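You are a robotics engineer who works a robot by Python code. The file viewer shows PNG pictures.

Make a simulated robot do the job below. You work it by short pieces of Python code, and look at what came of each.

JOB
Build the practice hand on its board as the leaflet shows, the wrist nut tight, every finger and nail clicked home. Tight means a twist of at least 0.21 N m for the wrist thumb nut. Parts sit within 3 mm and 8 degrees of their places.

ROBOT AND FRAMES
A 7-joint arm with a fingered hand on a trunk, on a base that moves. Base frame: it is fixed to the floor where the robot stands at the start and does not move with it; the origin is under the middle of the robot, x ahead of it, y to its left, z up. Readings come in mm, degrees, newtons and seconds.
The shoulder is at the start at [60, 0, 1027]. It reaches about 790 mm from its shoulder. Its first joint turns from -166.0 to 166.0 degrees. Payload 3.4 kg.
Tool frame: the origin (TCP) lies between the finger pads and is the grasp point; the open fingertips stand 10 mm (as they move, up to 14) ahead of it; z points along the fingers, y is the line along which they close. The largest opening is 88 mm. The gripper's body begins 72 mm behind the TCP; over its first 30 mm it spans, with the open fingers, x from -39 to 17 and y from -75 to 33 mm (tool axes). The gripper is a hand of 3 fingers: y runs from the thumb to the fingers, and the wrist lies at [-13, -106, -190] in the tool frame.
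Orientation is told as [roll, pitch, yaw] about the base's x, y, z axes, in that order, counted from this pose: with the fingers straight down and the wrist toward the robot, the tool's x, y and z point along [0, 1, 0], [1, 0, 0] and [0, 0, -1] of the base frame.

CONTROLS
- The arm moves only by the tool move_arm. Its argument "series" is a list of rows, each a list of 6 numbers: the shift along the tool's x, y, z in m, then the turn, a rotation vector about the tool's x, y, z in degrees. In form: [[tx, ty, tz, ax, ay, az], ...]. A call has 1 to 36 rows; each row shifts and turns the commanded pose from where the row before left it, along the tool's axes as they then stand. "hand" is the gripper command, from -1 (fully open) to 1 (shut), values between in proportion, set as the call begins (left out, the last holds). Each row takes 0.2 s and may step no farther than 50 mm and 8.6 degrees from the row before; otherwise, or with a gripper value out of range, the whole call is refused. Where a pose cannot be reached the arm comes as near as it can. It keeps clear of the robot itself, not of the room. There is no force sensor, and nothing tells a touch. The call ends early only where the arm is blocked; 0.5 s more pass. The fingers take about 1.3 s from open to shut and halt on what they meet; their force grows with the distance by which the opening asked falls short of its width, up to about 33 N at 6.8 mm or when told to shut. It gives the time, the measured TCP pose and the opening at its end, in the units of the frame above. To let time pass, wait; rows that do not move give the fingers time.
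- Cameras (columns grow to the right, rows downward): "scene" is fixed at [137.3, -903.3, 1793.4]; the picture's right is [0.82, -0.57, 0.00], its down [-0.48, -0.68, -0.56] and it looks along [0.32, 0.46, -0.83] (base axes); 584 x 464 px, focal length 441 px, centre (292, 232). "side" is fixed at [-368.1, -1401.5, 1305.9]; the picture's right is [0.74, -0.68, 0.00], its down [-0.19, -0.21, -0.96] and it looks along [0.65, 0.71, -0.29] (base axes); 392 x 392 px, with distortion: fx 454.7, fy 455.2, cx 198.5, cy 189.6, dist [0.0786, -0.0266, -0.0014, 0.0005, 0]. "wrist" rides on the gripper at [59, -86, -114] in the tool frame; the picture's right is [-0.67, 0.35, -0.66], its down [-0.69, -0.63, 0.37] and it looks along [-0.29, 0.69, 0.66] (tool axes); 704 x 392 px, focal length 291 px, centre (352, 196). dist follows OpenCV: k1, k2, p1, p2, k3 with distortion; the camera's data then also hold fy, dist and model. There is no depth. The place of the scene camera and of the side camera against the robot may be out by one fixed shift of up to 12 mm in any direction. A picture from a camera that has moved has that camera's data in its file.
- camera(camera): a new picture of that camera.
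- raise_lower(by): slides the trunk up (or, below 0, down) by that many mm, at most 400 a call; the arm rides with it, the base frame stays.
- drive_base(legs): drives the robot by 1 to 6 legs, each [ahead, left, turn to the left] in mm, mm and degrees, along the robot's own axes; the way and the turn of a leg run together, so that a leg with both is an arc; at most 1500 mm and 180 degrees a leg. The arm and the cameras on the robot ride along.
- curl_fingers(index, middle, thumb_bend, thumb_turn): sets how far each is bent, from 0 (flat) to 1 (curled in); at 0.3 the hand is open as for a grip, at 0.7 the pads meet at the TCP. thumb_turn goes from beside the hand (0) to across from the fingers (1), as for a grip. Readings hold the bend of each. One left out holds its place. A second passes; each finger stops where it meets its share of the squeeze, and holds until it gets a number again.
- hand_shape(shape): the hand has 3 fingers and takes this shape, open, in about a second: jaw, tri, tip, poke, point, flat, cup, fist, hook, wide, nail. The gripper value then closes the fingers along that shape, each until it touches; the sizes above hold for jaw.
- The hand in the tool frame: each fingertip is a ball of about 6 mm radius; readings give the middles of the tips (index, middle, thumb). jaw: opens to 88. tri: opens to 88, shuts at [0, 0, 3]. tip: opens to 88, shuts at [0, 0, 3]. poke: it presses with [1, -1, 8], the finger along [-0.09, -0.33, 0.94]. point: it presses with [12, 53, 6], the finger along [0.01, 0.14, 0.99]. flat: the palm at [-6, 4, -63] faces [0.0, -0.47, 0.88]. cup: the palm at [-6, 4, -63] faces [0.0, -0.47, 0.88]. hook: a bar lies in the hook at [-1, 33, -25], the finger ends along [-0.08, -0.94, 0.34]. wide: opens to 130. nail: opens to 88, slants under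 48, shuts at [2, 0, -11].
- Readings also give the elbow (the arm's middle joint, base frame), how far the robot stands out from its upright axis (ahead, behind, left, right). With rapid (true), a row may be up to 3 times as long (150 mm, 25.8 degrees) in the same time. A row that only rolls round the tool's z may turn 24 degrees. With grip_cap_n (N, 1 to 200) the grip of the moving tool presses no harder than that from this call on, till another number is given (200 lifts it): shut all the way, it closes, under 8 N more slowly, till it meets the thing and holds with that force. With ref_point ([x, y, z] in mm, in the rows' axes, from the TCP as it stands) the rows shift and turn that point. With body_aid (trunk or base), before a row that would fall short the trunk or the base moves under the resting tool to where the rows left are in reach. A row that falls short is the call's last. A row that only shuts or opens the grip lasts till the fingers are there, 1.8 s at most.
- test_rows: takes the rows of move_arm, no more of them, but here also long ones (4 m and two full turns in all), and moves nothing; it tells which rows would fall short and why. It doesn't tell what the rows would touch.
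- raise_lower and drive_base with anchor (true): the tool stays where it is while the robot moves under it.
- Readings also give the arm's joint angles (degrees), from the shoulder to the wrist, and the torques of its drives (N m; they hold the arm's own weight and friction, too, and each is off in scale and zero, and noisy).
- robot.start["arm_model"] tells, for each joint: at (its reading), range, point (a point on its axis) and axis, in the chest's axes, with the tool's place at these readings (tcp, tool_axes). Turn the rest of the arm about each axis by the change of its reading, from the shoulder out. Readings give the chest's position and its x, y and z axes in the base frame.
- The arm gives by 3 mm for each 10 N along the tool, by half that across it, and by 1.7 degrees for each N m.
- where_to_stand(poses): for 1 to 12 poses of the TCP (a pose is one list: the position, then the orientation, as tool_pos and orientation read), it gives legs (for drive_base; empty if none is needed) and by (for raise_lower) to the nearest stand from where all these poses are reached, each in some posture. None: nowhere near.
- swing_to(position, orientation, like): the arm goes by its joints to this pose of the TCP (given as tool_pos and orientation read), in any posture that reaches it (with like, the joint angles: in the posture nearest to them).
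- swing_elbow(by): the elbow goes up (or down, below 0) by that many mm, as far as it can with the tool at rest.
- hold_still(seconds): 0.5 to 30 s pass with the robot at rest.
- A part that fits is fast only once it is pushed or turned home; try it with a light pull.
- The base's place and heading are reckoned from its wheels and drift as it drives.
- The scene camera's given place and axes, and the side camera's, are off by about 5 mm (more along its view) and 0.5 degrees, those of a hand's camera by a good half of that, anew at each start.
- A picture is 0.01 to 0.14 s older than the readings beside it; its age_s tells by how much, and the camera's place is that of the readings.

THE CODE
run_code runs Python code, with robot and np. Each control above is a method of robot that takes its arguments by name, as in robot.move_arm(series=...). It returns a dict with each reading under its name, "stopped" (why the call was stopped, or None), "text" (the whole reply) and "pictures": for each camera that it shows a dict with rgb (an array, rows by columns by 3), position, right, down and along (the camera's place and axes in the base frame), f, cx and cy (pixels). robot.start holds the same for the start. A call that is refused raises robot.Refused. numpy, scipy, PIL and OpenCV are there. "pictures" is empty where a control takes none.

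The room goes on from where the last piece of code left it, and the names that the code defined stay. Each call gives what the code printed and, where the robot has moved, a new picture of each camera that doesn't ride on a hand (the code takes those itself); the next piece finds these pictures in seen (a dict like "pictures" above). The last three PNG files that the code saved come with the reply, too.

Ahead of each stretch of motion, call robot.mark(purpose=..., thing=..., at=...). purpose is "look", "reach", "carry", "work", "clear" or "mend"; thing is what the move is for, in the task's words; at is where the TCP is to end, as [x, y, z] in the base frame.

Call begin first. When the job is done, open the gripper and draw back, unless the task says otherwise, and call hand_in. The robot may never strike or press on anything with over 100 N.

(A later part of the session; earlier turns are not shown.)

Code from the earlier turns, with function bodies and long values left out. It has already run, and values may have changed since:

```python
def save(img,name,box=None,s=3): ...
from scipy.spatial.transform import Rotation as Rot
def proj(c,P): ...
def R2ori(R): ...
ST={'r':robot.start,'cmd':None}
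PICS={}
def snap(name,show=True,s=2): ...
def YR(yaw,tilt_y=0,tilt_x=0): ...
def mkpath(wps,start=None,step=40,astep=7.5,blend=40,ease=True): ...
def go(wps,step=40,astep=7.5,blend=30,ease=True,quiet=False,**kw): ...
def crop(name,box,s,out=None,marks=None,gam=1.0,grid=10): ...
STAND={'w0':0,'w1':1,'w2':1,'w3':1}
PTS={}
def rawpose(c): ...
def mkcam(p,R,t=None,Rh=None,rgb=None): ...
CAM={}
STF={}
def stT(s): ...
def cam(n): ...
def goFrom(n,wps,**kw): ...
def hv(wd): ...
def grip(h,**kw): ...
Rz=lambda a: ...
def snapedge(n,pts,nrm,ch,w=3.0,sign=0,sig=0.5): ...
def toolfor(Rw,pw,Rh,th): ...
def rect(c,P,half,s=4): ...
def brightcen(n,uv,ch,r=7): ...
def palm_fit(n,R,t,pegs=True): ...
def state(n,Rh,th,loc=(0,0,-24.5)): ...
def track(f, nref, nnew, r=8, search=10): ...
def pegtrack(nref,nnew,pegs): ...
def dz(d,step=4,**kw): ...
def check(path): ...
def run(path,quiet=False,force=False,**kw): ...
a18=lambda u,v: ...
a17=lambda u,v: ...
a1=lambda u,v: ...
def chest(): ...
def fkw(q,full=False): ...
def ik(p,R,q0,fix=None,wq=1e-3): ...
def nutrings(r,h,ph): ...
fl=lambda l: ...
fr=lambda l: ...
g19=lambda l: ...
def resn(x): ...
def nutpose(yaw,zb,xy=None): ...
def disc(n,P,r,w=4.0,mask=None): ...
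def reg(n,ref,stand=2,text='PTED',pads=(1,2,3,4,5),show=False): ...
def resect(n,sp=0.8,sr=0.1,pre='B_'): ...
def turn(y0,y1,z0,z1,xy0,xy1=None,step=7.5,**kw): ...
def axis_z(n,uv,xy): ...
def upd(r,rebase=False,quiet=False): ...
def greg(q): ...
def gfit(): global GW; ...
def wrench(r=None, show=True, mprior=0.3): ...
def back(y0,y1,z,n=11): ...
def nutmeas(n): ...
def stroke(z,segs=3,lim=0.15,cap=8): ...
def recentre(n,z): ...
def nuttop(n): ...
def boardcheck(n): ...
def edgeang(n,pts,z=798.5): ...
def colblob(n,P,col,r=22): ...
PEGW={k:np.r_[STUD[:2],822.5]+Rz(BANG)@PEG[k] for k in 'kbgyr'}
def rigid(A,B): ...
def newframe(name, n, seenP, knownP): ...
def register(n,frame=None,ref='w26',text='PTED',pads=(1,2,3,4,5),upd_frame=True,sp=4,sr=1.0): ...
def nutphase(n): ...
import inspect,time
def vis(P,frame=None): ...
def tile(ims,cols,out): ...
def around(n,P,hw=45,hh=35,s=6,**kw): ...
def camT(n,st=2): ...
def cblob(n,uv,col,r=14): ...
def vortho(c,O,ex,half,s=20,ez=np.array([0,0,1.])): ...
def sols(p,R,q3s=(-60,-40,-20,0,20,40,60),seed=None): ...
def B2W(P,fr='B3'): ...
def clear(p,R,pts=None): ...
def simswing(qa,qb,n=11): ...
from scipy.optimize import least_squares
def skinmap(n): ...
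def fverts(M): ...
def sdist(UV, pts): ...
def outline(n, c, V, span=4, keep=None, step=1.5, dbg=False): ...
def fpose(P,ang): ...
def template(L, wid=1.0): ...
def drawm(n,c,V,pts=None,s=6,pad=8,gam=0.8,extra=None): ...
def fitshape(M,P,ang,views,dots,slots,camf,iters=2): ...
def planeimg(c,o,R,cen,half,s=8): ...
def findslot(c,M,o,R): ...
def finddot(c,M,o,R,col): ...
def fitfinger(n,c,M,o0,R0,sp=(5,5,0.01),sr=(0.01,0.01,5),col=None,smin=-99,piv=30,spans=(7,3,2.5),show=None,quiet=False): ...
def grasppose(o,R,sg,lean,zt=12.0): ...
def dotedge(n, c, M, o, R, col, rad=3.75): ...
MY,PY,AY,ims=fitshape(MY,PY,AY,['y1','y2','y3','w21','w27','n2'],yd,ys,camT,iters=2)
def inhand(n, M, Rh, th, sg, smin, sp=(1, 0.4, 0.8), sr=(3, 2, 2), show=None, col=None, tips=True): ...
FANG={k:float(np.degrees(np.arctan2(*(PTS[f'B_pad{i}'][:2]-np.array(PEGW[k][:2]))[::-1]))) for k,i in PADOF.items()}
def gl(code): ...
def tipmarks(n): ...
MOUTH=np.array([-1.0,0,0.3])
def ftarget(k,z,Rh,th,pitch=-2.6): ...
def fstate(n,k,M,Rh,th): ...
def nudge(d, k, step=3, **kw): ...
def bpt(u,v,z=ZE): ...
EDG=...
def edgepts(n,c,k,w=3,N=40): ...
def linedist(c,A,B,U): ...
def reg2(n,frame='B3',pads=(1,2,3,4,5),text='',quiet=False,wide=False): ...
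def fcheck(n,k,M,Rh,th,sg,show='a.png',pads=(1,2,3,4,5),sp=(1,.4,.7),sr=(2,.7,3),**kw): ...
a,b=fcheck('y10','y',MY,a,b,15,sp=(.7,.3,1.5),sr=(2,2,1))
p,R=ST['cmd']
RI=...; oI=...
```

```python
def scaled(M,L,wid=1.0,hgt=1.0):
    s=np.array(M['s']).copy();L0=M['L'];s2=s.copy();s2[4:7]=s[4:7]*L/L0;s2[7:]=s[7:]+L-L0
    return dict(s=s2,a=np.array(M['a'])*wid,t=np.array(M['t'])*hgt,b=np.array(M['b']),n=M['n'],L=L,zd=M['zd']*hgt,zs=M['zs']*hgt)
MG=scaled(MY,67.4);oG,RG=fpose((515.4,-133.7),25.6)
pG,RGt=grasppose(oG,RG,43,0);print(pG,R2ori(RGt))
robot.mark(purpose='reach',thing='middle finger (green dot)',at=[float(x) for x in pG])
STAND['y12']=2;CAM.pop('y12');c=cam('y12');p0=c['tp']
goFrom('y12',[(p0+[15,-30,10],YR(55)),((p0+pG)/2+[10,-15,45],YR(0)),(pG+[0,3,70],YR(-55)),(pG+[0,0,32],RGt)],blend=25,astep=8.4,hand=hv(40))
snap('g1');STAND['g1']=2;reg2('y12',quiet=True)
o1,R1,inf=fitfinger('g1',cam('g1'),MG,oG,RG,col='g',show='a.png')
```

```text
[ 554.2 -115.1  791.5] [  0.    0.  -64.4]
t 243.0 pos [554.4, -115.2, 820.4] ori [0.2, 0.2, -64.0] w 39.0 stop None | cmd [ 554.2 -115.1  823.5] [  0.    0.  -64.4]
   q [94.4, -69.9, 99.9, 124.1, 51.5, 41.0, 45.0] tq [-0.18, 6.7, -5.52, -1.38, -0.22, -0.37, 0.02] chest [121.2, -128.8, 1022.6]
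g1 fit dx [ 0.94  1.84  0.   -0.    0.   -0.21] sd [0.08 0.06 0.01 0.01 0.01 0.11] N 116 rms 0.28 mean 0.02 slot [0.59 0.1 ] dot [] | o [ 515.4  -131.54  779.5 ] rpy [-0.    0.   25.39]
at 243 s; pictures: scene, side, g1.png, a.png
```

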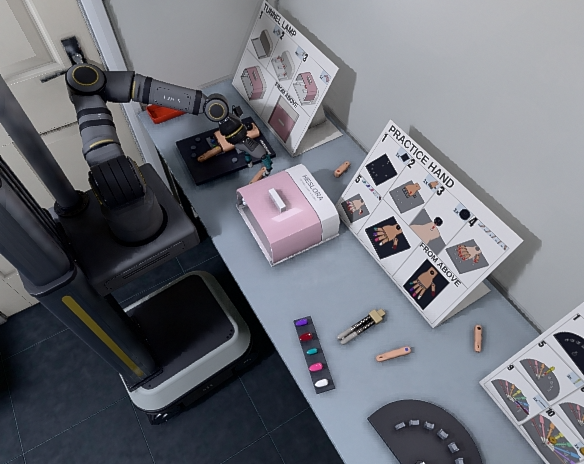

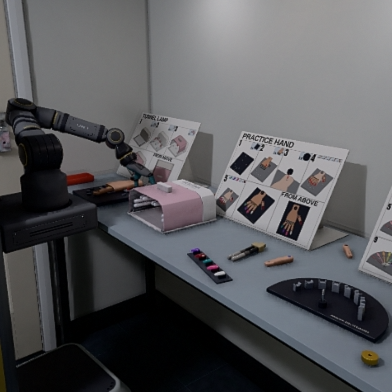

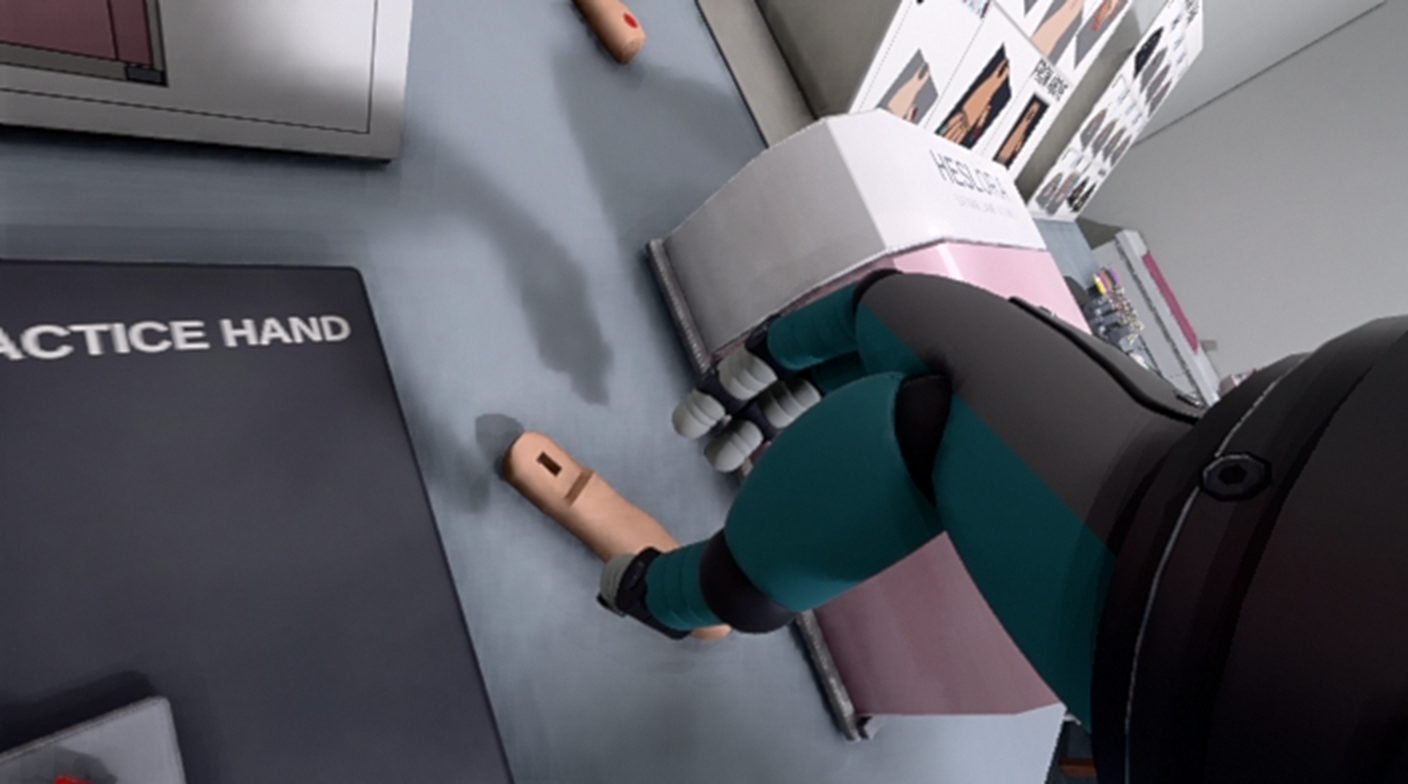

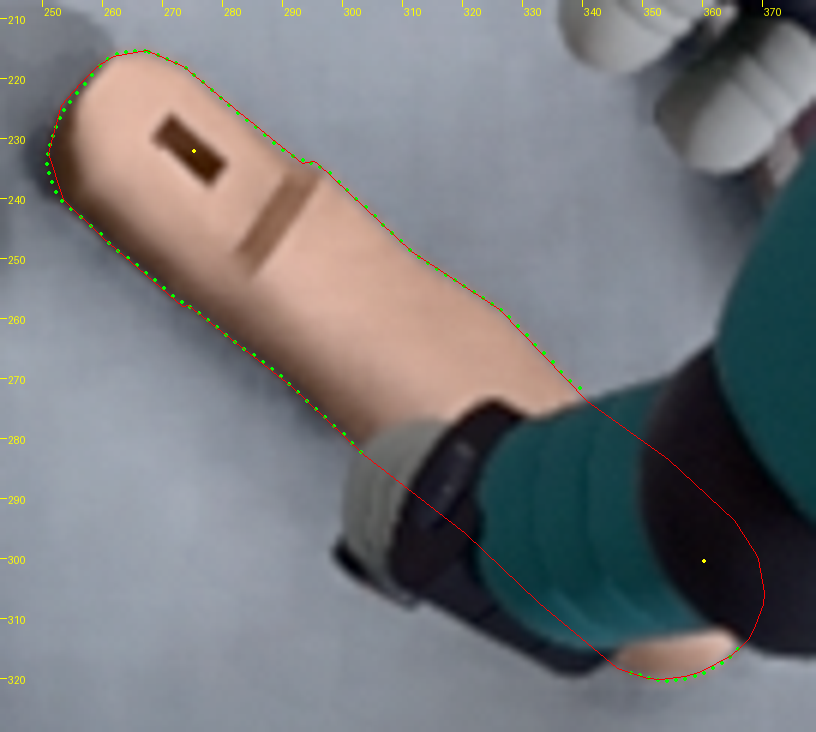

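```python
for n in ['y10','y11','y12']:
    Rw=Rz(FANG['y']);o,R,inf=fitfinger(n,cam(n),MY,np.r_[PEGW['y'][:2],805.5]+Rw@[1.5,0,0],Rw,sp=(2,0.05,3),sr=(2,0.05,3),smin=25,piv=0)
for n in ['y10','y11','y12']:
    Rw=Rz(FANG['y']);o,R,inf=fitfinger(n,cam(n),MY,np.r_[PEGW['y'][:2],805.5]+Rw@[1.5,0,0],Rw,sp=(2,0.05,3),sr=(0.05,3,0.05),smin=25,piv=0)
print(ST['r']['elbow'])
```

```text
y10 fit dx [-0.37  0.01  0.18 -1.94 -0.01  0.4 ] sd [0.06 0.05 0.21 1.08 0.05 0.17] N 108 rms 0.27 mean 0.06 slot [-0.13 -0.16] dot [] | o [493.56  35.38 805.69] rpy [  -1.94   -0.   -174.59]
y11 fit dx [-0.39  0.01  0.07 -1.85 -0.01  0.39] sd [0.06 0.05 0.22 1.11 0.05 0.17] N 108 rms 0.28 mean 0.09 slot [-0.2  -0.11] dot [] | o [493.59  35.36 805.58] rpy [  -1.85   -0.01 -174.6 ]
y12 fit dx [-0.43  0.03  0.72 -0.36 -0.01  0.68] sd [0.08 0.05 0.35 1.13 0.05 0.21] N 91 rms 0.37 mean 0.27 slot [-0.11 -0.16] dot [] | o [493.64  35.12 806.22] rpy [  -0.36   -0.01 -174.31]
y10 fit dx [-0.32  0.01 -0.03 -0.    0.17  0.02] sd [0.06 0.05 0.23 0.05 0.26 0.05] N 108 rms 0.29 mean 0.11 slot [-0.01 -0.48] dot [] | o [493.57  35.07 805.47] rpy [  -0.      0.17 -174.97]
y11 fit dx [-0.34  0.02 -0.24 -0.    0.05  0.03] sd [0.06 0.05 0.23 0.05 0.26 0.05] N 108 rms 0.30 mean 0.14 slot [-0.07 -0.43] dot [] | o [493.57  35.06 805.26] rpy [  -0.      0.05 -174.97]
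y12 fit dx [-0.35  0.03 -0.21  0.    0.1   0.03] sd [0.08 0.05 0.38 0.05 0.42 0.05] N 89 rms 0.39 mean 0.32 slot [-0.11 -0.38] dot [] | o [493.59  35.05 805.29] rpy [   0.      0.1  -174.97]
[232.6, 116.8, 1106.8]
at 243 s; pictures: none, as the robot has not moved
```

```python
MOUTH=np.array([-1.1,0,0.]);SEAT=805.4
def ftarget(k,z,Rh,th,pitch=0):
    Rw=Rz(FANG[k])@Rot.from_euler('y',pitch,degrees=True).as_matrix()
    return toolfor(Rw,np.r_[PEGW[k][:2],z]-Rw@MOUTH,Rh,th)
def pick(pre,names,M,o,R,sg,lean,col,frame,zt=11.8,cap=10):
    pg,Rg=grasppose(o,R,sg,lean,zt);pg=pg+Rg[:,1]*0.6
    goFrom(pre,[(pg,Rg)],step=14,blend=7);n1,n2=names;snap(n1,False);STAND[n1]=frame
    o,R,inf=fitfinger(n1,cam(n1),M,o,R,col=col,smin=sg-8);c=cam(n1);rel=R.T@(c['tp']+3*c['tR'][:,2]-o);print('pad middle in piece frame',rel)
    if not(inf['N']>45 and abs(rel[1])<3 and abs(rel[2]-(zt-3))<2): raise RuntimeError('off')
    Rh,th=c['tR'].T@R,c['tR'].T@(o-c['tp'])
    grip(1,grip_cap_n=cap);snap(n2,False);STAND[n2]=frame
    return inhand(n2,M,Rh,th,sg,sg+8,sp=(1,1,0.4),sr=(2,0.15,4),show='a.png')
RhG,thG=pick('g1',('g2','g3'),MG,o1,R1,40,0,'g',2)
tile([crop(n,(250,170,420,330),4.5,gam=0.7) for n in ['g2','g3']],2,'b.png')
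```

```text
t 244.1 pos [552.2, -116.9, 791.9] ori [0.0, 0.2, -64.5] w 39.0 stop None | cmd [ 551.8 -114.9  791.3] [  0.    0.  -64.6]
   q [97.1, -69.2, 106.1, 124.0, 51.2, 35.9, 48.1] tq [-0.23, 6.58, -5.41, -1.09, -0.11, -0.36, -0.04] chest [121.4, -128.4, 1021.8]
g2 fit dx [ 0.79  0.13 -0.   -0.    0.    0.32] sd [0.07 0.09 0.01 0.01 0.01 0.18] N 106 rms 0.34 mean -0.07 slot [0.46 0.14] dot [] | o [ 516.13 -131.23  779.5 ] rpy [-0.    0.   25.71]
pad middle in piece frame [39.4 -0.8  9.7]
t 245.8 pos [552.0, -116.8, 791.9] ori [-0.1, 0.2, -64.5] w 13.3 stop None | cmd [ 551.8 -114.9  791.3] [  0.    0.  -64.6]
   q [97.0, -69.2, 106.1, 124.0, 51.2, 35.9, 48.1] tq [-0.29, 6.53, -5.65, -1.45, -0.19, -0.27, -0.02] chest [121.4, -128.3, 1021.7]
   tips [[4.9, 13.0, 3.4], [-8.7, 14.1, 2.8], [0.3, -11.4, 2.5]] bend [0.63, 0.63, 0.65, 1.0]
g3 in hand: dx [ 0.24  0.37  1.22 -1.34  0.02 -2.13] N 77 rms 0.44 slot True | origin [-39.13  -0.46  11.53] axis at grip [0.85 0.5  2.51] rpy [-1.5  -0.03 -1.72]
at 246 s; pictures: scene, side, a.png, b.png
```

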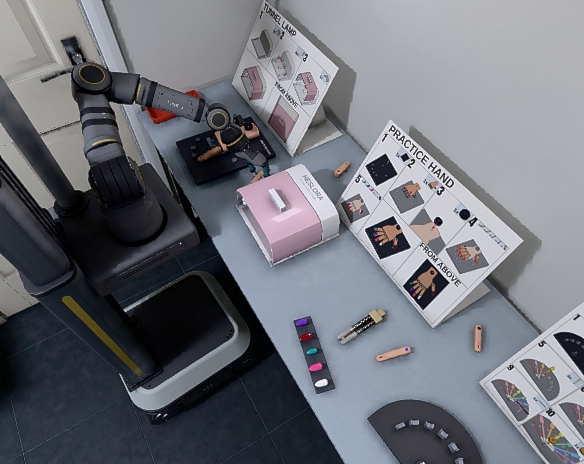

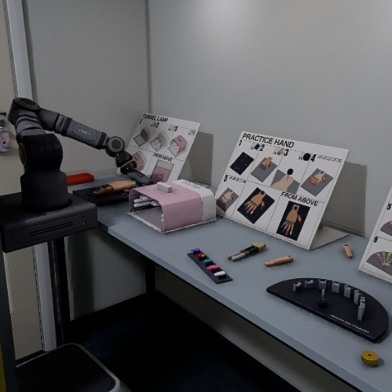

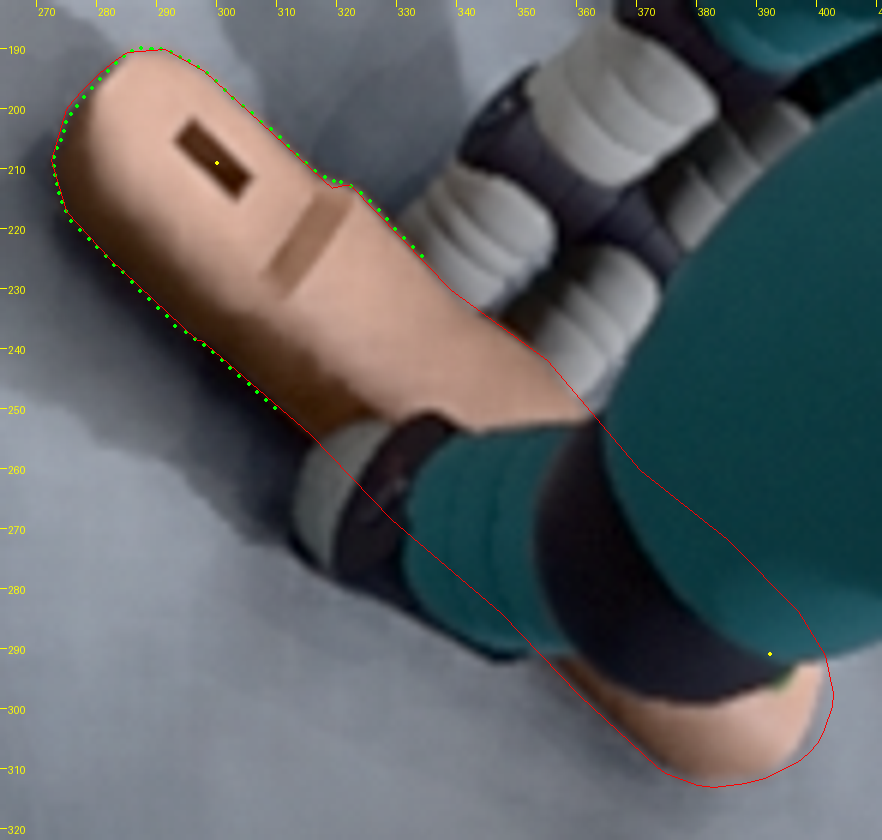

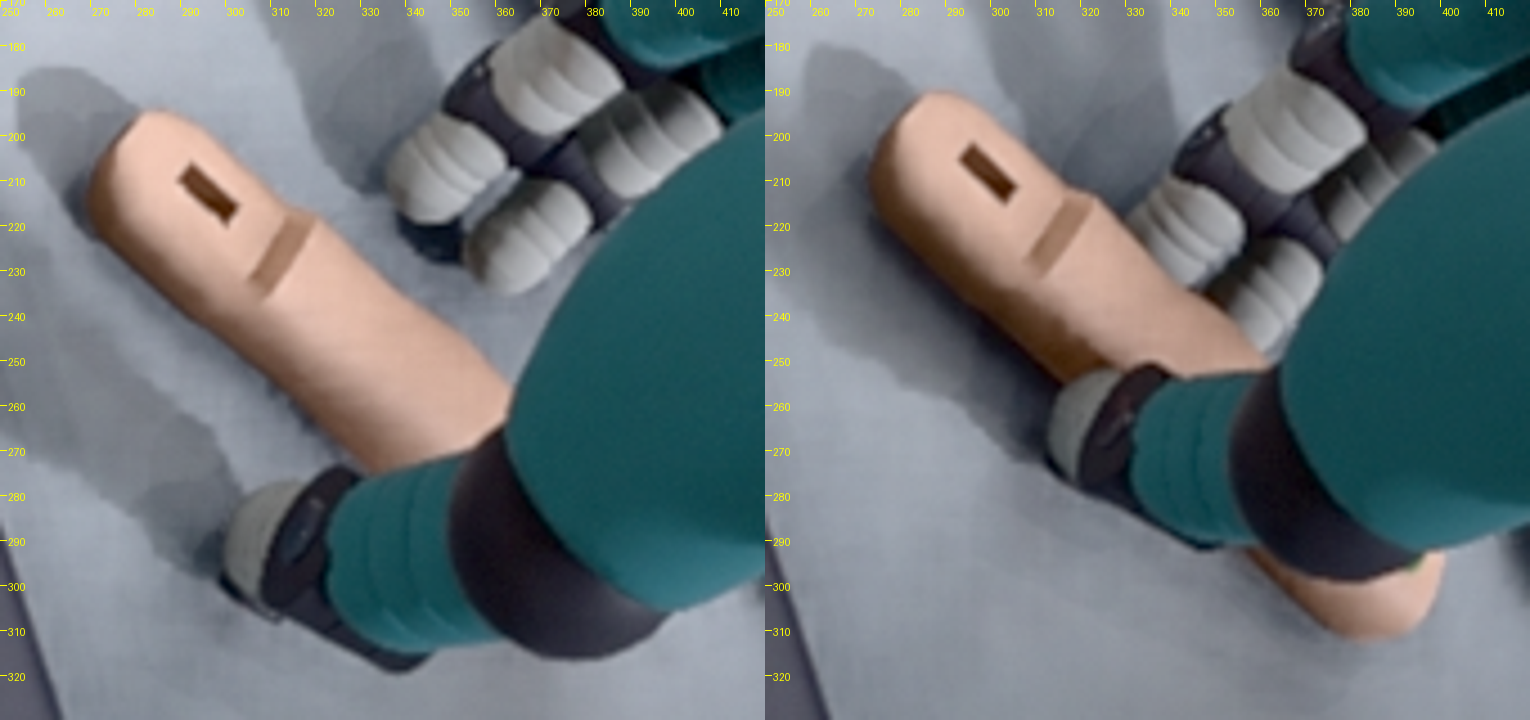

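```python
src=inspect.getsource(fitfinger).replace("keep=lambda p:ss[np.argmin(np.linalg.norm(ax-p,axis=1))]>smin","keep=lambda p:not(SBASE<ss[np.argmin(np.linalg.norm(ax-p,axis=1))]<=smin)")
SBASE=8;exec(src)
gd={};gs={};views=['w9','w10','w17','g1','g2']
for n in views:
    o,R,inf=fitfinger(n,camT(n),MG,o1,R1,col='g',quiet=True);print(n,o.round(1),inf['N'],inf['us'],inf['ud'])
    if inf['us'] is not None: gs[n]=inf['us']
    if inf['ud'] is not None: gd[n]=inf['ud']
MG2,PG,AG,ims=fitshape(MG,o1[:2],25.5,views,gd,gs,camT,iters=2);tile(ims,3,'a.png')
```

```text
w9 [ 515.7 -133.2  779.5] 115 [208.9 135.2] [269.9 162.4]
w10 [ 514.6 -132.   779.5] 89 [315.6 108.3] [356.9 141.5]
w17 [ 515.9 -131.3  779.5] 115 [224.4 171.3] [259.  229.4]
g1 [ 515.4 -131.5  779.5] 116 [274.8 232.1] None
g2 [ 516.1 -131.2  779.5] 118 [296.5 213.2] None
{'s': array([-9.6, -8. , -3.8,  7.4, 18.9, 32.4, 43.2, 57.4, 57.7, 67.6, 73.8, 76.8, 78.8]), 'a': array([5.4, 8. , 9.7, 9.5, 8.6, 9.2, 8.3, 8.5, 8.6, 8.5, 8.1, 6.4, 3.7]), 't': array([15.9, 17. , 17.2, 17.3, 15.8, 17. , 15.3, 15.6, 13. , 12.5, 12.8, 13.1, 12.9]), 'b': array([1.1, 0.8, 0.7, 0.6, 0.8, 0.7, 0.9, 0.8, 0.9, 1. , 0.7, 2.3, 6. ]), 'n': 3.0446494498082495, 'L': 67.9682403307637, 'zd': 17.1469021134786, 'zs': 12.213215698750574} [ 515.3 -132. ] 26.15 [[ 0.7  0.6 -0.3  0.3 -1.1]
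 [-1.1  0.4 -0.6 -0.5 -1.2]]
at 246 s; pictures: none, as the robot has not moved
```

```python
MG=MG2
o2,R2,inf=fitfinger('g2',cam('g2'),MG,*fpose(PG,AG),col='g');c=cam('g2');Rh,th=c['tR'].T@R2,c['tR'].T@(o2-c['tp'])
print('before',th,th+Rh@[40,0,9])
RhG,thG=inhand('g3',MG,Rh,th,40,48,sp=(1,1,0.4),sr=(2,0.15,4),show='b.png')
pT,RT=ftarget('g',821,RhG,thG);print(pT,R2ori(RT))
STAND['g3']='B3';c=cam('g3');p0,Rs=c['tp'],c['tR'];ST['cmd']=(p0.copy(),Rs.copy())
path=mkpath([(p0+[0,0,50],Rs),(p0+[-10,25,78],YR(-40)),((p0+pT)/2+[10,10,62],YR(15)),(pT+[5,-8,36],YR(76)),(pT+[0,0,18],RT),(pT,RT)],step=40,astep=8.4,blend=22)
print(len(path),check(path))
def pieceswept(path,M,Rh,th):
    V=fverts(M).reshape(-1,3)
    for p,R in path[::2]:
        W=(V@Rh.T+th)@R.T+p;print('  ',p.round(0),'yaw %.0f'%R2ori(R)[2],'lowest %.0f'%W[:,2].min(),'y %.0f..%.0f'%(W[:,1].min(),W[:,1].max()))
pieceswept(path,MG,RhG,thG)
```

```text
g2 fit dx [ 0.8  -0.13  0.   -0.   -0.    0.06] sd [0.06 0.07 0.01 0.01 0.01 0.14] N 119 rms 0.22 mean -0.00 slot [-0.1 -0. ] dot [] | o [ 516.06 -131.78  779.5 ] rpy [-0.   -0.   26.22]
before [-39.7  -0.   12.7] [ 0.3 -0.7  3.7]
g3 in hand: dx [ 0.14 -0.43  0.43 -1.09 -0.26 -1.72] N 107 rms 0.44 slot True | origin [-39.51   0.94  12.49] axis at grip [0.45 1.3  3.29] rpy [-1.24 -0.29 -0.8 ]
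[451.8  59.1 833.3] [-0.3  1.2 85.8]
21 (True, 'every row is in reach\nfingertips at the last pose, as now bent (base frame): [[452.0, 65.0, 829.0], [466.0, 65.0, 829.0], [454.0, 40.0, 831.0]]')
   [ 557. -105.  809.] yaw -61 lowest 798 y -135..-83
   [552. -94. 854.] yaw -52 lowest 843 y -130..-68
   [544. -75. 871.] yaw -36 lowest 859 y -119..-42
   [535. -55. 872.] yaw -20 lowest 860 y -104..-18
   [525. -35. 873.] yaw -3 lowest 861 y -85..4
   [515. -16. 875.] yaw 13 lowest 863 y -64..24
   [501.   2. 874.] yaw 29 lowest 862 y -43..39
   [486.  19. 872.] yaw 46 lowest 860 y -19..51
   [470.  36. 871.] yaw 62 lowest 859 y 7..61
   [456.  53. 865.] yaw 78 lowest 853 y 35..69
   [452.  59. 833.] yaw 86 lowest 822 y 47..71
at 246 s; pictures: scene, side, b.png
```

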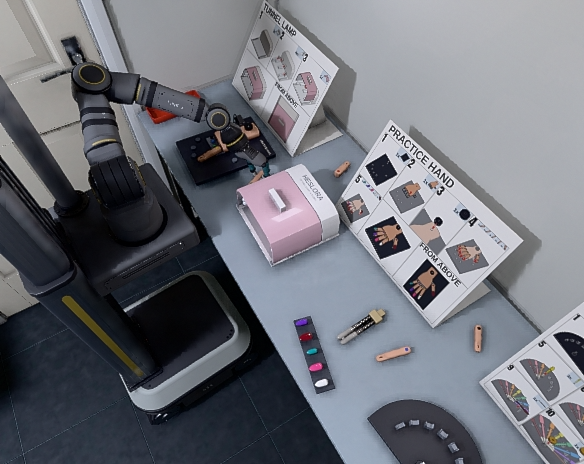

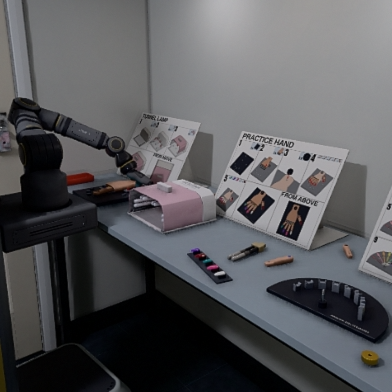

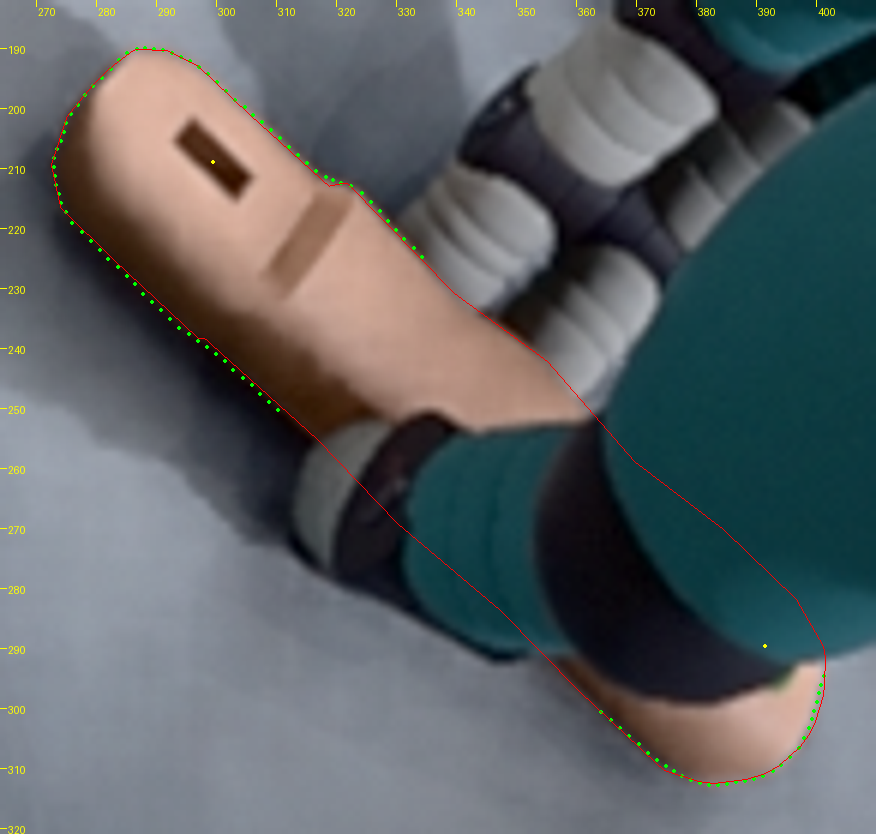

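```python
RhG,thG=inhand('g3',MG,Rh,th,40,48,sp=(1,1,0.4),sr=(0.6,0.15,4));RhG3,thG3=RhG,thG
pT,RT=ftarget('g',821,RhG,thG)
robot.mark(purpose='carry',thing='middle finger (green dot)',at=[float(x) for x in B2W(pT-[0,0,11])])
ST['cmd']=(p0.copy(),Rs.copy())
go([(p0+[0,0,50],Rs),(p0+[-10,25,72],YR(-40)),((p0+pT)/2+[10,10,55],YR(15)),(pT+[5,-8,34],YR(76)),(pT+[0,0,18],RT),(pT,RT)],step=40,astep=8.4,blend=22)
def fcheck(n,k,M,Rh,th,sg,show='a.png',pads=(1,2,3,4,5),sp=(1,1,.4),sr=(.6,.2,4),wide=False,tips=False,**kw):
    snap(n,False);reg2(n,pads=pads,wide=wide);a,b=inhand(n,M,Rh,th,sg,sg+8,sp=sp,sr=sr,tips=tips,show=show,**kw);fstate(n,k,M,a,b);wrench();print('   tips',PICS[n]['tips'].tolist());return a,b
RhG,thG=fcheck('g4','g',MG,RhG3,thG3,40,wide=True);save(PICS['g4']['rgb'],'b.png',None,2)
```

```text
g3 in hand: dx [ 0.14 -0.42  0.47 -0.26 -0.27 -1.71] N 107 rms 0.46 slot True | origin [-39.5    0.8   12.46] axis at grip [0.45 1.29 3.26] rpy [-0.42 -0.29 -0.79]
t 251.8 pos [456.7, 54.7, 830.6] ori [-0.3, 0.2, 83.1] w 13.5 stop None | cmd [451.8  59.  833.3] [-0.3  0.4 85.8]
   q [11.5, 15.1, 27.8, 135.3, -118.9, -30.9, 58.1] tq [-0.35, -5.69, 0.64, -3.87, 0.16, -0.14, -0.05] chest [121.2, -129.5, 1023.4]
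g4 reg [ 0.82 -0.24 -1.07 -0.07 -0.04 -0.3 ] tp [453.56  60.   829.83] {'pad2': 0.74, 'pad3': 0.96, 'pad4': 2.15, 'front': 0.46, 'left': 0.03}
g4 in hand: dx [ 0.68  1.73  2.23 -0.39 -0.31 -0.01] N 90 rms 0.43 slot True | origin [-38.75  -0.88  10.46] axis at grip [ 1.15 -0.45  1.04] rpy [-0.8  -0.61 -0.8 ]
g4 mouth off peg (along,left,z) [ -0.91   0.55 819.57] rpy [-0.57 -0.3  -0.03] slot z 832.1
   F [ 1.1  1.3 -1.5] Mz 0.02 +- 0.06 resid [ 0.05  0.45  0.12 -0.23  0.16  0.07 -0.04]
   tips [[4.9, 13.0, 3.4], [-9.4, 12.6, 3.1], [0.3, -11.4, 2.5]]
at 252 s; pictures: scene, side, a.png, b.png
```

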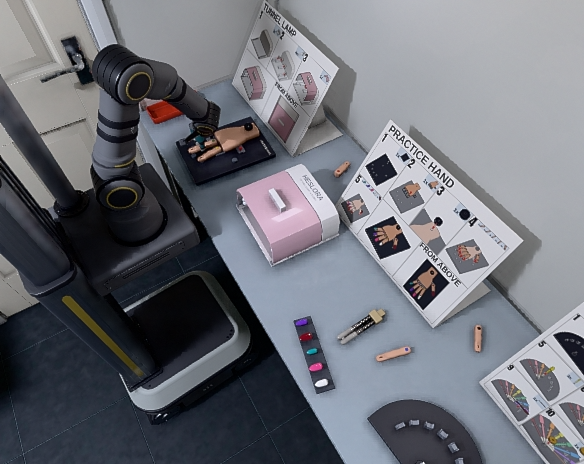

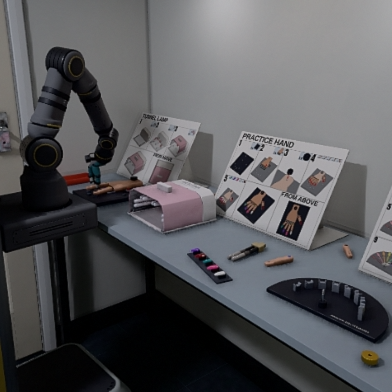

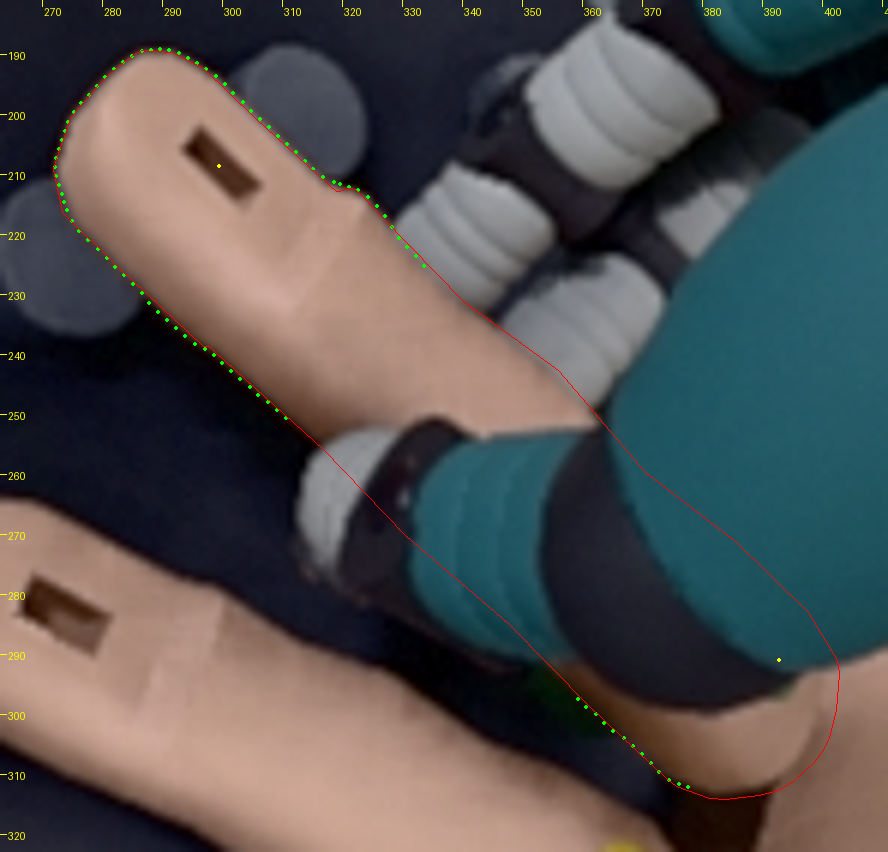

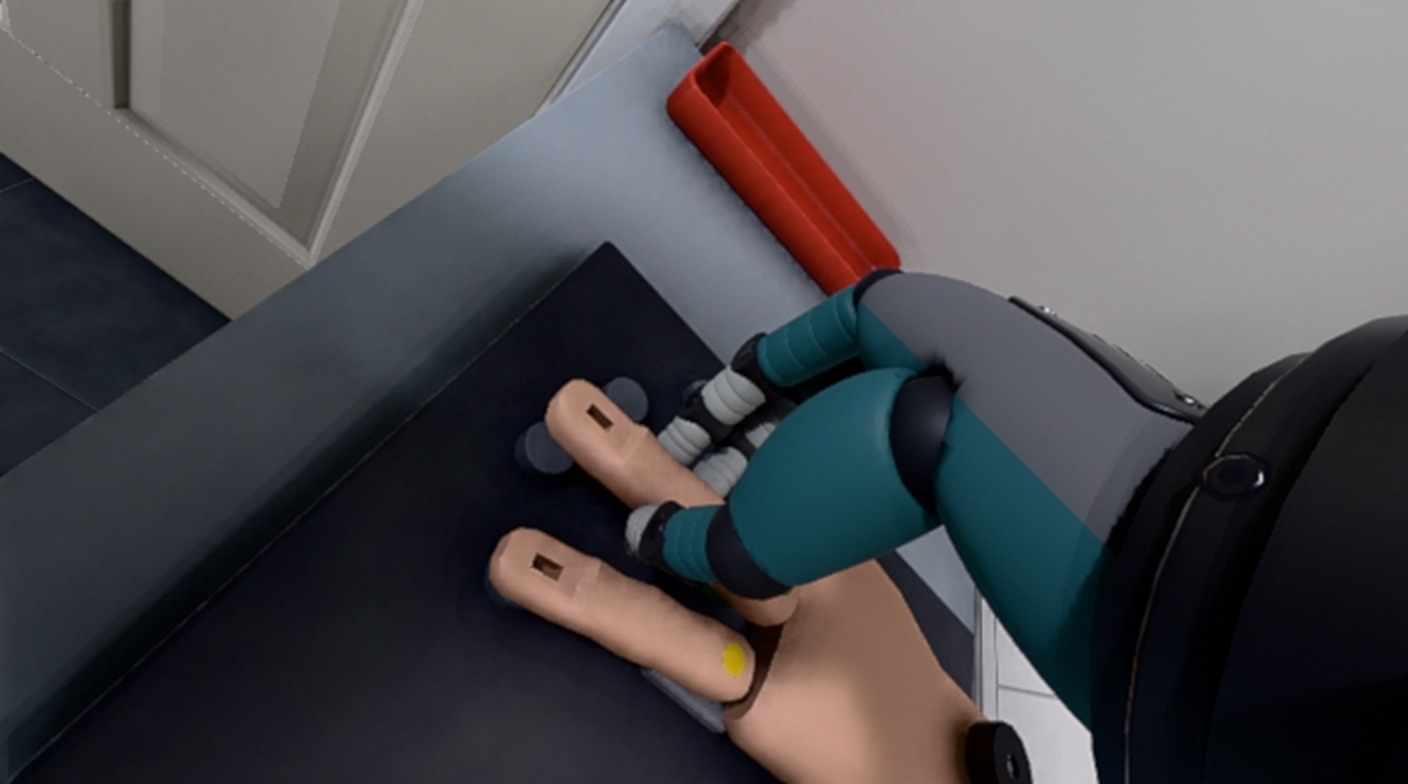

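```python
LM={'y':(MY,np.array([493.58,35.07,SEAT]),Rz(FANG['y']))}
def padrim(n,c,P,w=2.5):
    a=np.asarray(PICS[n]['rgb']).astype(float);t=np.linspace(0,2*np.pi,48,endpoint=False);e=np.c_[np.cos(t),np.sin(t),0*t]
    if (P-c['position'])@c['along']<30: return np.zeros((0,2))
    q=proj(c,P+7.7*e);tg=np.roll(q,-1,0)-np.roll(q,1,0);nn=np.c_[-tg[:,1],tg[:,0]];nn/=np.linalg.norm(nn,axis=1)[:,None]
    if ((q-q.mean(0))*nn).sum()<0: nn=-nn
    ok=(q[:,0]>8)&(q[:,0]<696)&(q[:,1]>8)&(q[:,1]<384);q,nn=q[ok],nn[ok]
    if len(q)<10: return np.zeros((0,2))
    col=lambda p:a[p[:,1].astype(int),p[:,0].astype(int)];ok=np.ones(len(q),bool);tg=np.c_[-nn[:,1],nn[:,0]]
    for o in (-2,0,2):
        ci,co=col(q-nn*(w+1.5)+o*tg),col(q+nn*(w+1.5)+o*tg);grey=lambda k:(k[:,2]>=k[:,0]+4)&(k[:,1]<k[:,0]*1.3+3)
        ok&=grey(ci)&grey(co)&(co.sum(1)<0.8*ci.sum(1))
    if ok.sum()<10: return np.zeros((0,2))
    o=snapedge(n,q[ok],nn[ok],a.sum(-1),w,-1);return o[~np.isnan(o[:,0])]
def reg2(n,frame='B3',pads=(1,2,3,4,5),quiet=False,wide=False,show=None,nosl=(),nodot=()):
    STAND[n]=frame;CAM.pop(n,None);p,R=rawpose(PICS[n]);Rz_,t=stT(frame);p=Rz_@p+t;R=Rz_@R
    mk=lambda x:mkcam(p+x[:3],Rot.from_rotvec(np.radians(x[3:])).as_matrix()@R,rgb=PICS[n]['rgb']);x=np.zeros(6)
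    for it,w in enumerate((12,6,3,2.5) if wide else (5,3,2.5)):
        c=CAM[n]=mk(x);E={k:edgepts(n,c,k,w) for k in EDG};E={k:v for k,v in E.items() if len(v)>3};U={};D={}
        if w<=5:
            D={k:padrim(n,c,PTS[f'B_pad{k}'],min(w,3)) for k in pads};D={k:v for k,v in D.items() if len(v)>=10}
            for k,(M,o,Rf) in LM.items():
                if k not in nosl and k not in NAILED:
                    u=findslot(c,M,o,Rf);P=o+Rf@[M['L'],0,M['zs']]
                    if u is not None and np.linalg.norm(u-proj(c,P))<w+1.5:
                        I,_=planeimg(c,o,Rf,[M['L'],0,M['zs']],(6,3.6),2)
                        if (I[...,0]>I[...,2]+8).mean()>0.97: U['slot'+k]=(P,u)
                if k not in nodot:
                    u=finddot(c,M,o,Rf,k);P=o+Rf@[0,0,M['zd']]
                    if u is not None and np.linalg.norm(u-proj(c,P))<w+1.5: U['dot'+k]=(P,u)
        def res(x,parts=False):
            c=mk(x);r={f:(proj(c,P)-u)/0.3 for f,(P,u) in U.items()}
            r.update({k:linedist(c,*EDG[k][:2],v)/0.35 for k,v in E.items()})
            for k,v in D.items():
                P=PTS[f'B_pad{k}'];d=(v-[352,196])/c['f'];d=c['along']+d[:,:1]*c['right']+d[:,1:]*c['down'];Q=c['position']+d*((P[2]-c['position'][2])/d[:,2:]);r[k]=(np.linalg.norm((Q-P)[:,:2],axis=1)-7.7)/0.2
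            if parts: return r
            rho=lambda v:np.sign(v)*np.sqrt(8*np.log1p(v*v/8))
            return np.concatenate([rho(v)*(1 if k in U else np.sqrt(2.5/max(len(v),8)) if k in E else np.sqrt(4/36)) for k,v in r.items()]+[x[:3]/[5,5,0.7],x[3:]/[0.12,0.12,1.5]])
        s=least_squares(res,x);x=s.x
    CAM[n]=c=mk(x);r=res(x,True)
    Rr=Rz(x[5]);Rt=Rr@Rz_;tt=Rr@(t-p)+p+[x[0],x[1],0];c0_=np.array([450,-200,0.]);STF[frame]=np.r_[(tt-c0_+Rt@c0_)[:2],np.degrees(np.arctan2(Rt[1,0],Rt[0,0]))]
    if not quiet:
        with np.printoptions(precision=2,suppress=True): print(n,'reg',x,'tp',c['tp'],{k:(round(float(np.median(np.abs(v))),1) if k not in U else (v*.3).round(1).tolist()) for k,v in r.items()})
    if show: crop(n,(0,60,560,392),2.5,show,gam=0.7,grid=20,marks=[(v,(0,255,0)) for v in list(E.values())+list(D.values())]+[(u,(255,255,0)) for P,u in U.values()])
    return c
NAILED=set()
def fitfinger(n,c,M,o0,R0_,sp=(5,5,0.01),sr=(0.01,0.01,5),col=None,smin=-99,piv=30,spans=(7,3,2.5),show=None,quiet=False):
    V0=fverts(M);pv=np.array([piv,0,9.]);x=np.zeros(7)
    def un(x):
        R=R0_@Rot.from_rotvec(np.radians(x[3:6])).as_matrix();return o0+R0_@(pv+x[:3])-R@pv,R
    for span in spans:
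        o,R=un(x);V=V0@R.T+o
        ss=np.linspace(-10,M['s'][-1],80);ax=proj(c,o+np.c_[ss,0*ss,0*ss+9]@R.T)
        E=outline(n,c,V,span,keep=lambda p:not(SBASE<ss[np.argmin(np.linalg.norm(ax-p,axis=1))]<=smin))
        us=findslot(c,M,o,R);ud=finddot(c,M,o,R,col) if col else None
        def res(x,parts=False):
            o,R=un(x);r=[(sdist(proj(c,V0@R.T+o),E)-x[6])/1.0 if len(E) else np.zeros(0)]
            r.append((proj(c,o+R@[M['L'],0,M['zs']])-us)/0.2 if us is not None else np.zeros(0))
            r.append((proj(c,o+R@[0,0,M['zd']])-ud)/0.2 if ud is not None else np.zeros(0))
            if parts: return r
            return np.concatenate(r+[x[:3]/np.array(sp),x[3:6]/np.array(sr),[x[6]/0.7]])
        s=least_squares(res,x,loss='soft_l1',f_scale=1.5,x_scale=np.r_[np.minimum(sp,1),np.minimum(sr,1),1]);x=s.x
    o,R=un(x);r=res(x,True)
    info=dict(N=len(E),rms=float(np.sqrt(np.mean(r[0]**2))) if len(E) else 9,x=x,us=us,ud=ud)
    if not quiet:
        with np.printoptions(precision=2): print(n,'fit dx',x,'N',len(E),'rms %.2f'%info['rms'],'slot',r[1]*.2,'dot',r[2]*.2,'| o',o,'rpy',Rot.from_matrix(R).as_euler('xyz',degrees=True))
    if show: drawm(n,c,V0@R.T+o,E,6,extra=np.array([o+R@[M['L'],0,M['zs']],o+R@[0,0,M['zd']]])).save(show)
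    return o,R,info
for n in ['y12','g4']: reg2(n,show='b.png')
a,b=inhand('g3',MG,Rh,th,40,48,sp=(1,1,0.4),sr=(0.6,0.15,4))
fstate('g4','g',MG,a,b);RhG3,thG3=a,b
a,b=inhand('g4',MG,RhG3,thG3,40,48,sp=(1,1,0.3),sr=(0.6,0.15,4),tips=False);fstate('g4','g',MG,a,b)
crop('g4',(330,270,420,345),12,'a.png',gam=0.45,marks=[(proj(cam('g4'),np.r_[PEGW['g'][:2],z]+Rz(FANG['g'])@[sx*5,sy*2.75,0]),(255,255,0)) for sx in(-1,1) for sy in (-1,1) for z in (805.4,813.2)])
```

```text
y12 reg [-0.84  0.61 -0.91 -0.02 -0.12  0.28] tp [477.44  33.   863.46] {'sloty': [0.1, -0.3], 'front': 2.0, 'left': 0.3, 1: 0.6, 2: 0.8, 3: 0.8}
g4 reg [ 0.19 -1.58 -0.23 -0.05 -0.2  -0.76] tp [452.78  58.92 830.67] {'sloty': [0.1, -0.6], 'doty': [0.3, 0.3], 'front': 2.3, 'left': 0.7, 2: 2.3, 3: 1.0}
g3 in hand: dx [-0.13 -0.97 -0.18  0.1  -0.06 -1.78  0.38] N 106 rms 0.37 slot True | origin [-39.79   1.25  12.96] axis at grip [0.19 1.84 3.91] rpy [-0.06 -0.08 -0.87]
g4 mouth off peg (along,left,z) [ -1.3   -0.09 818.04] rpy [ 0.14  0.39 -0.58] slot z 829.8
g4 in hand: dx [ 0.06  0.09  0.03  0.17 -0.02 -0.15  0.82] N 85 rms 0.34 slot True | origin [-39.72   1.03  12.95] axis at grip [0.25 1.76 3.88] rpy [ 0.11 -0.1  -1.02]
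g4 mouth off peg (along,left,z) [ -1.23   0.13 818.05] rpy [ 0.31  0.37 -0.73] slot z 829.8
at 252 s; pictures: b.png, a.png
```

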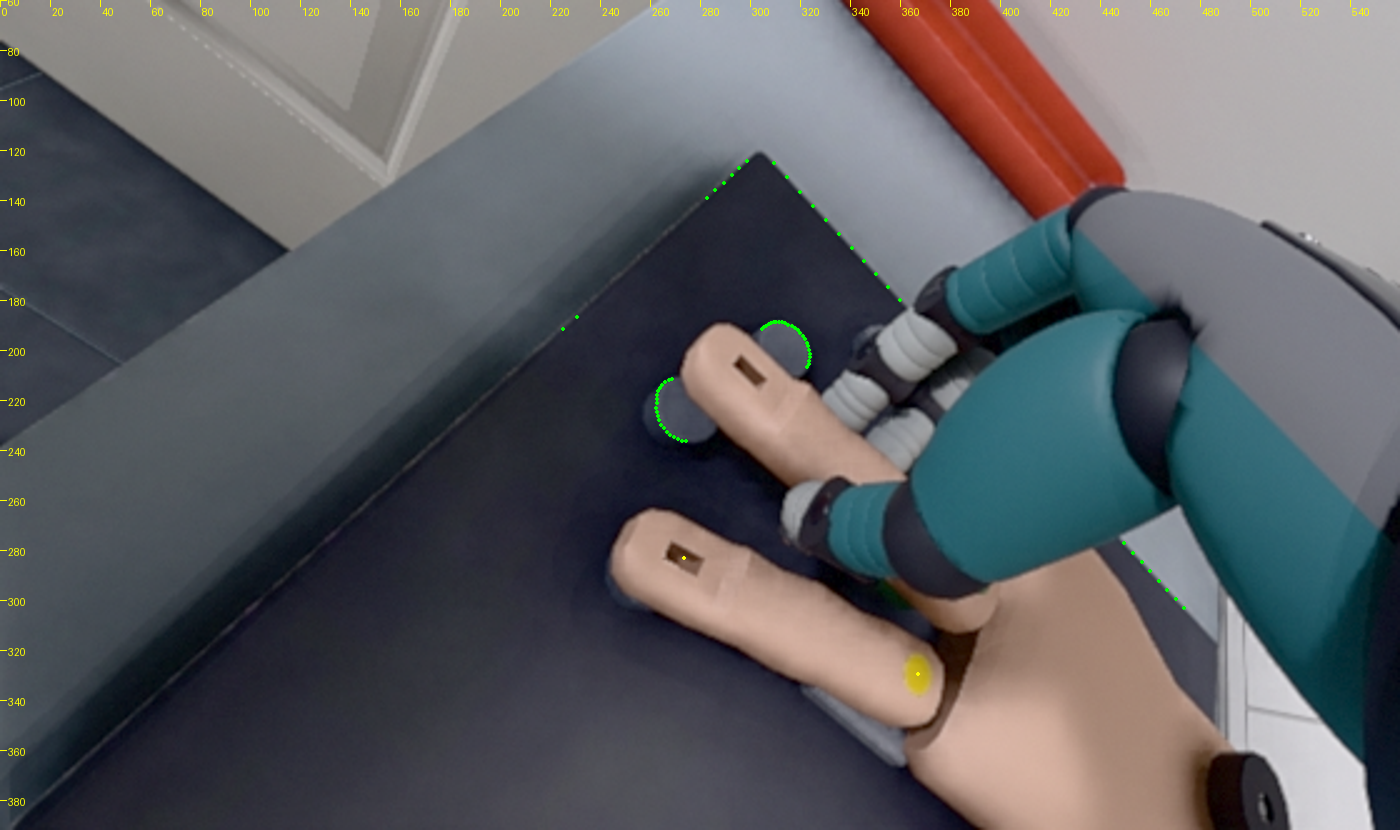

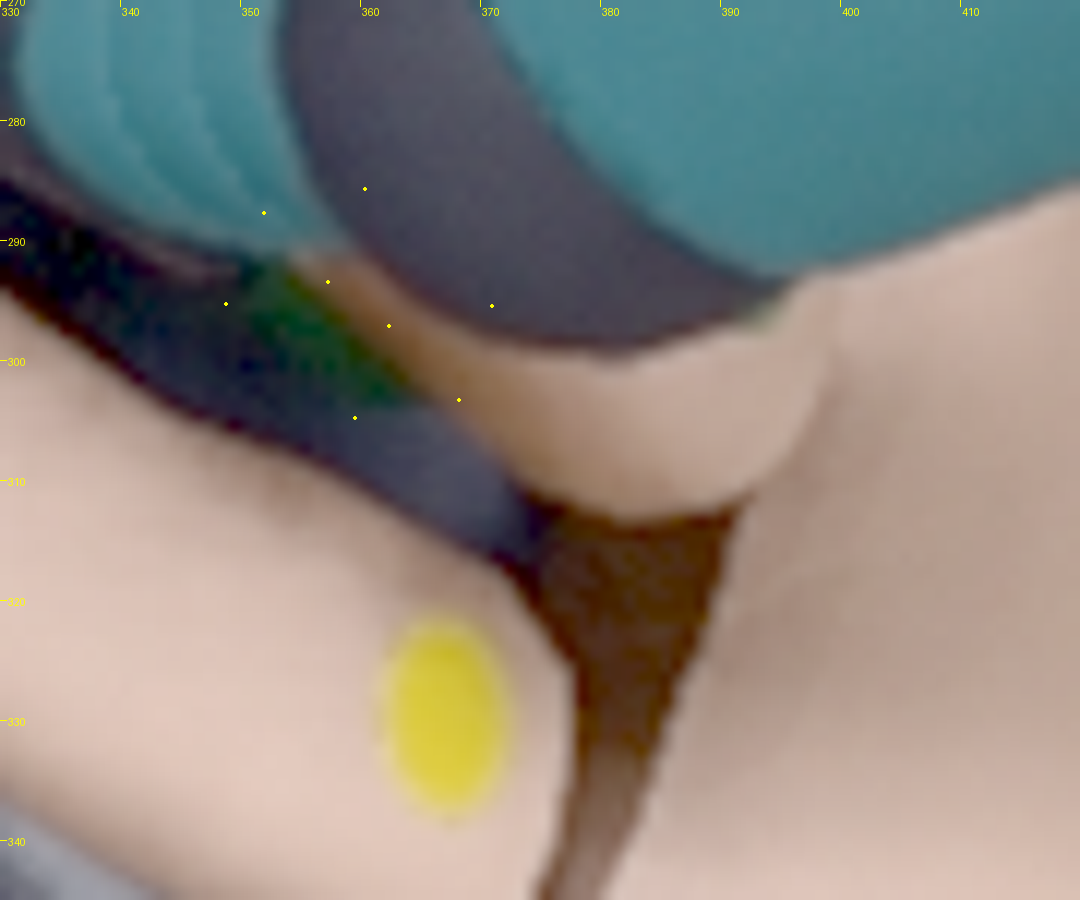

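```python
RhG,thG=a,b
def place(n,k,Rh,th,zs,bias=(0,0),step=3):
    wps=[]
    for z in zs:
        p,R=ftarget(k,z,Rh,th);wps.append((p+Rz(FANG[k])@[bias[0],bias[1],0],R))
    return goFrom(n,wps,step=step,astep=1.5,blend=step/2)
place('g4','g',RhG,thG,[816,811],bias=(0,-0.3))
a,b=fcheck('g5','g',MG,RhG,thG,40,sp=(.7,.7,.3),sr=(.6,2,1))
tile([crop(n,(240,170,420,350),4.2,gam=0.6) for n in ['g4','g5']],2,'b.png')
```

```text
t 252.9 pos [455.7, 52.7, 824.8] ori [-0.2, 0.3, 83.4] w 13.5 stop None | cmd [451.6  58.9 823.9] [-0.1 -0.1 86.1]
   q [11.8, 16.2, 27.8, 135.5, -118.4, -30.4, 56.3] tq [0.07, -5.7, 0.66, -3.33, 0.25, -0.13, -0.05] chest [121.1, -129.5, 1023.4]
g5 reg [-0.12  0.81 -0.45 -0.05 -0.17  0.58] tp [451.43  57.56 825.04] {'sloty': [-0.1, -0.6], 'doty': [0.3, 0.9], 'front': 3.4, 'left': 0.6, 1: 4.7, 2: 1.5}
g5 in hand: dx [ 0.07  0.16  0.   -0.1  -0.2   0.37  0.79] N 79 rms 0.33 slot True | origin [-39.62   1.15  13.09] axis at grip [0.33 1.6  3.88] rpy [ 0.01 -0.3  -0.65]
g5 mouth off peg (along,left,z) [  0.14   0.86 812.2 ] rpy [0.3  0.07 0.52] slot z 824.3
   F [ 0.9  1.1 -1.9] Mz -0.02 +- 0.06 resid [ 0.47  0.51  0.1   0.22  0.25  0.09 -0.04]
   tips [[4.9, 13.0, 3.4], [-9.4, 12.6, 3.1], [0.3, -11.4, 2.5]]
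at 253 s; pictures: scene, side, a.png, b.png
```

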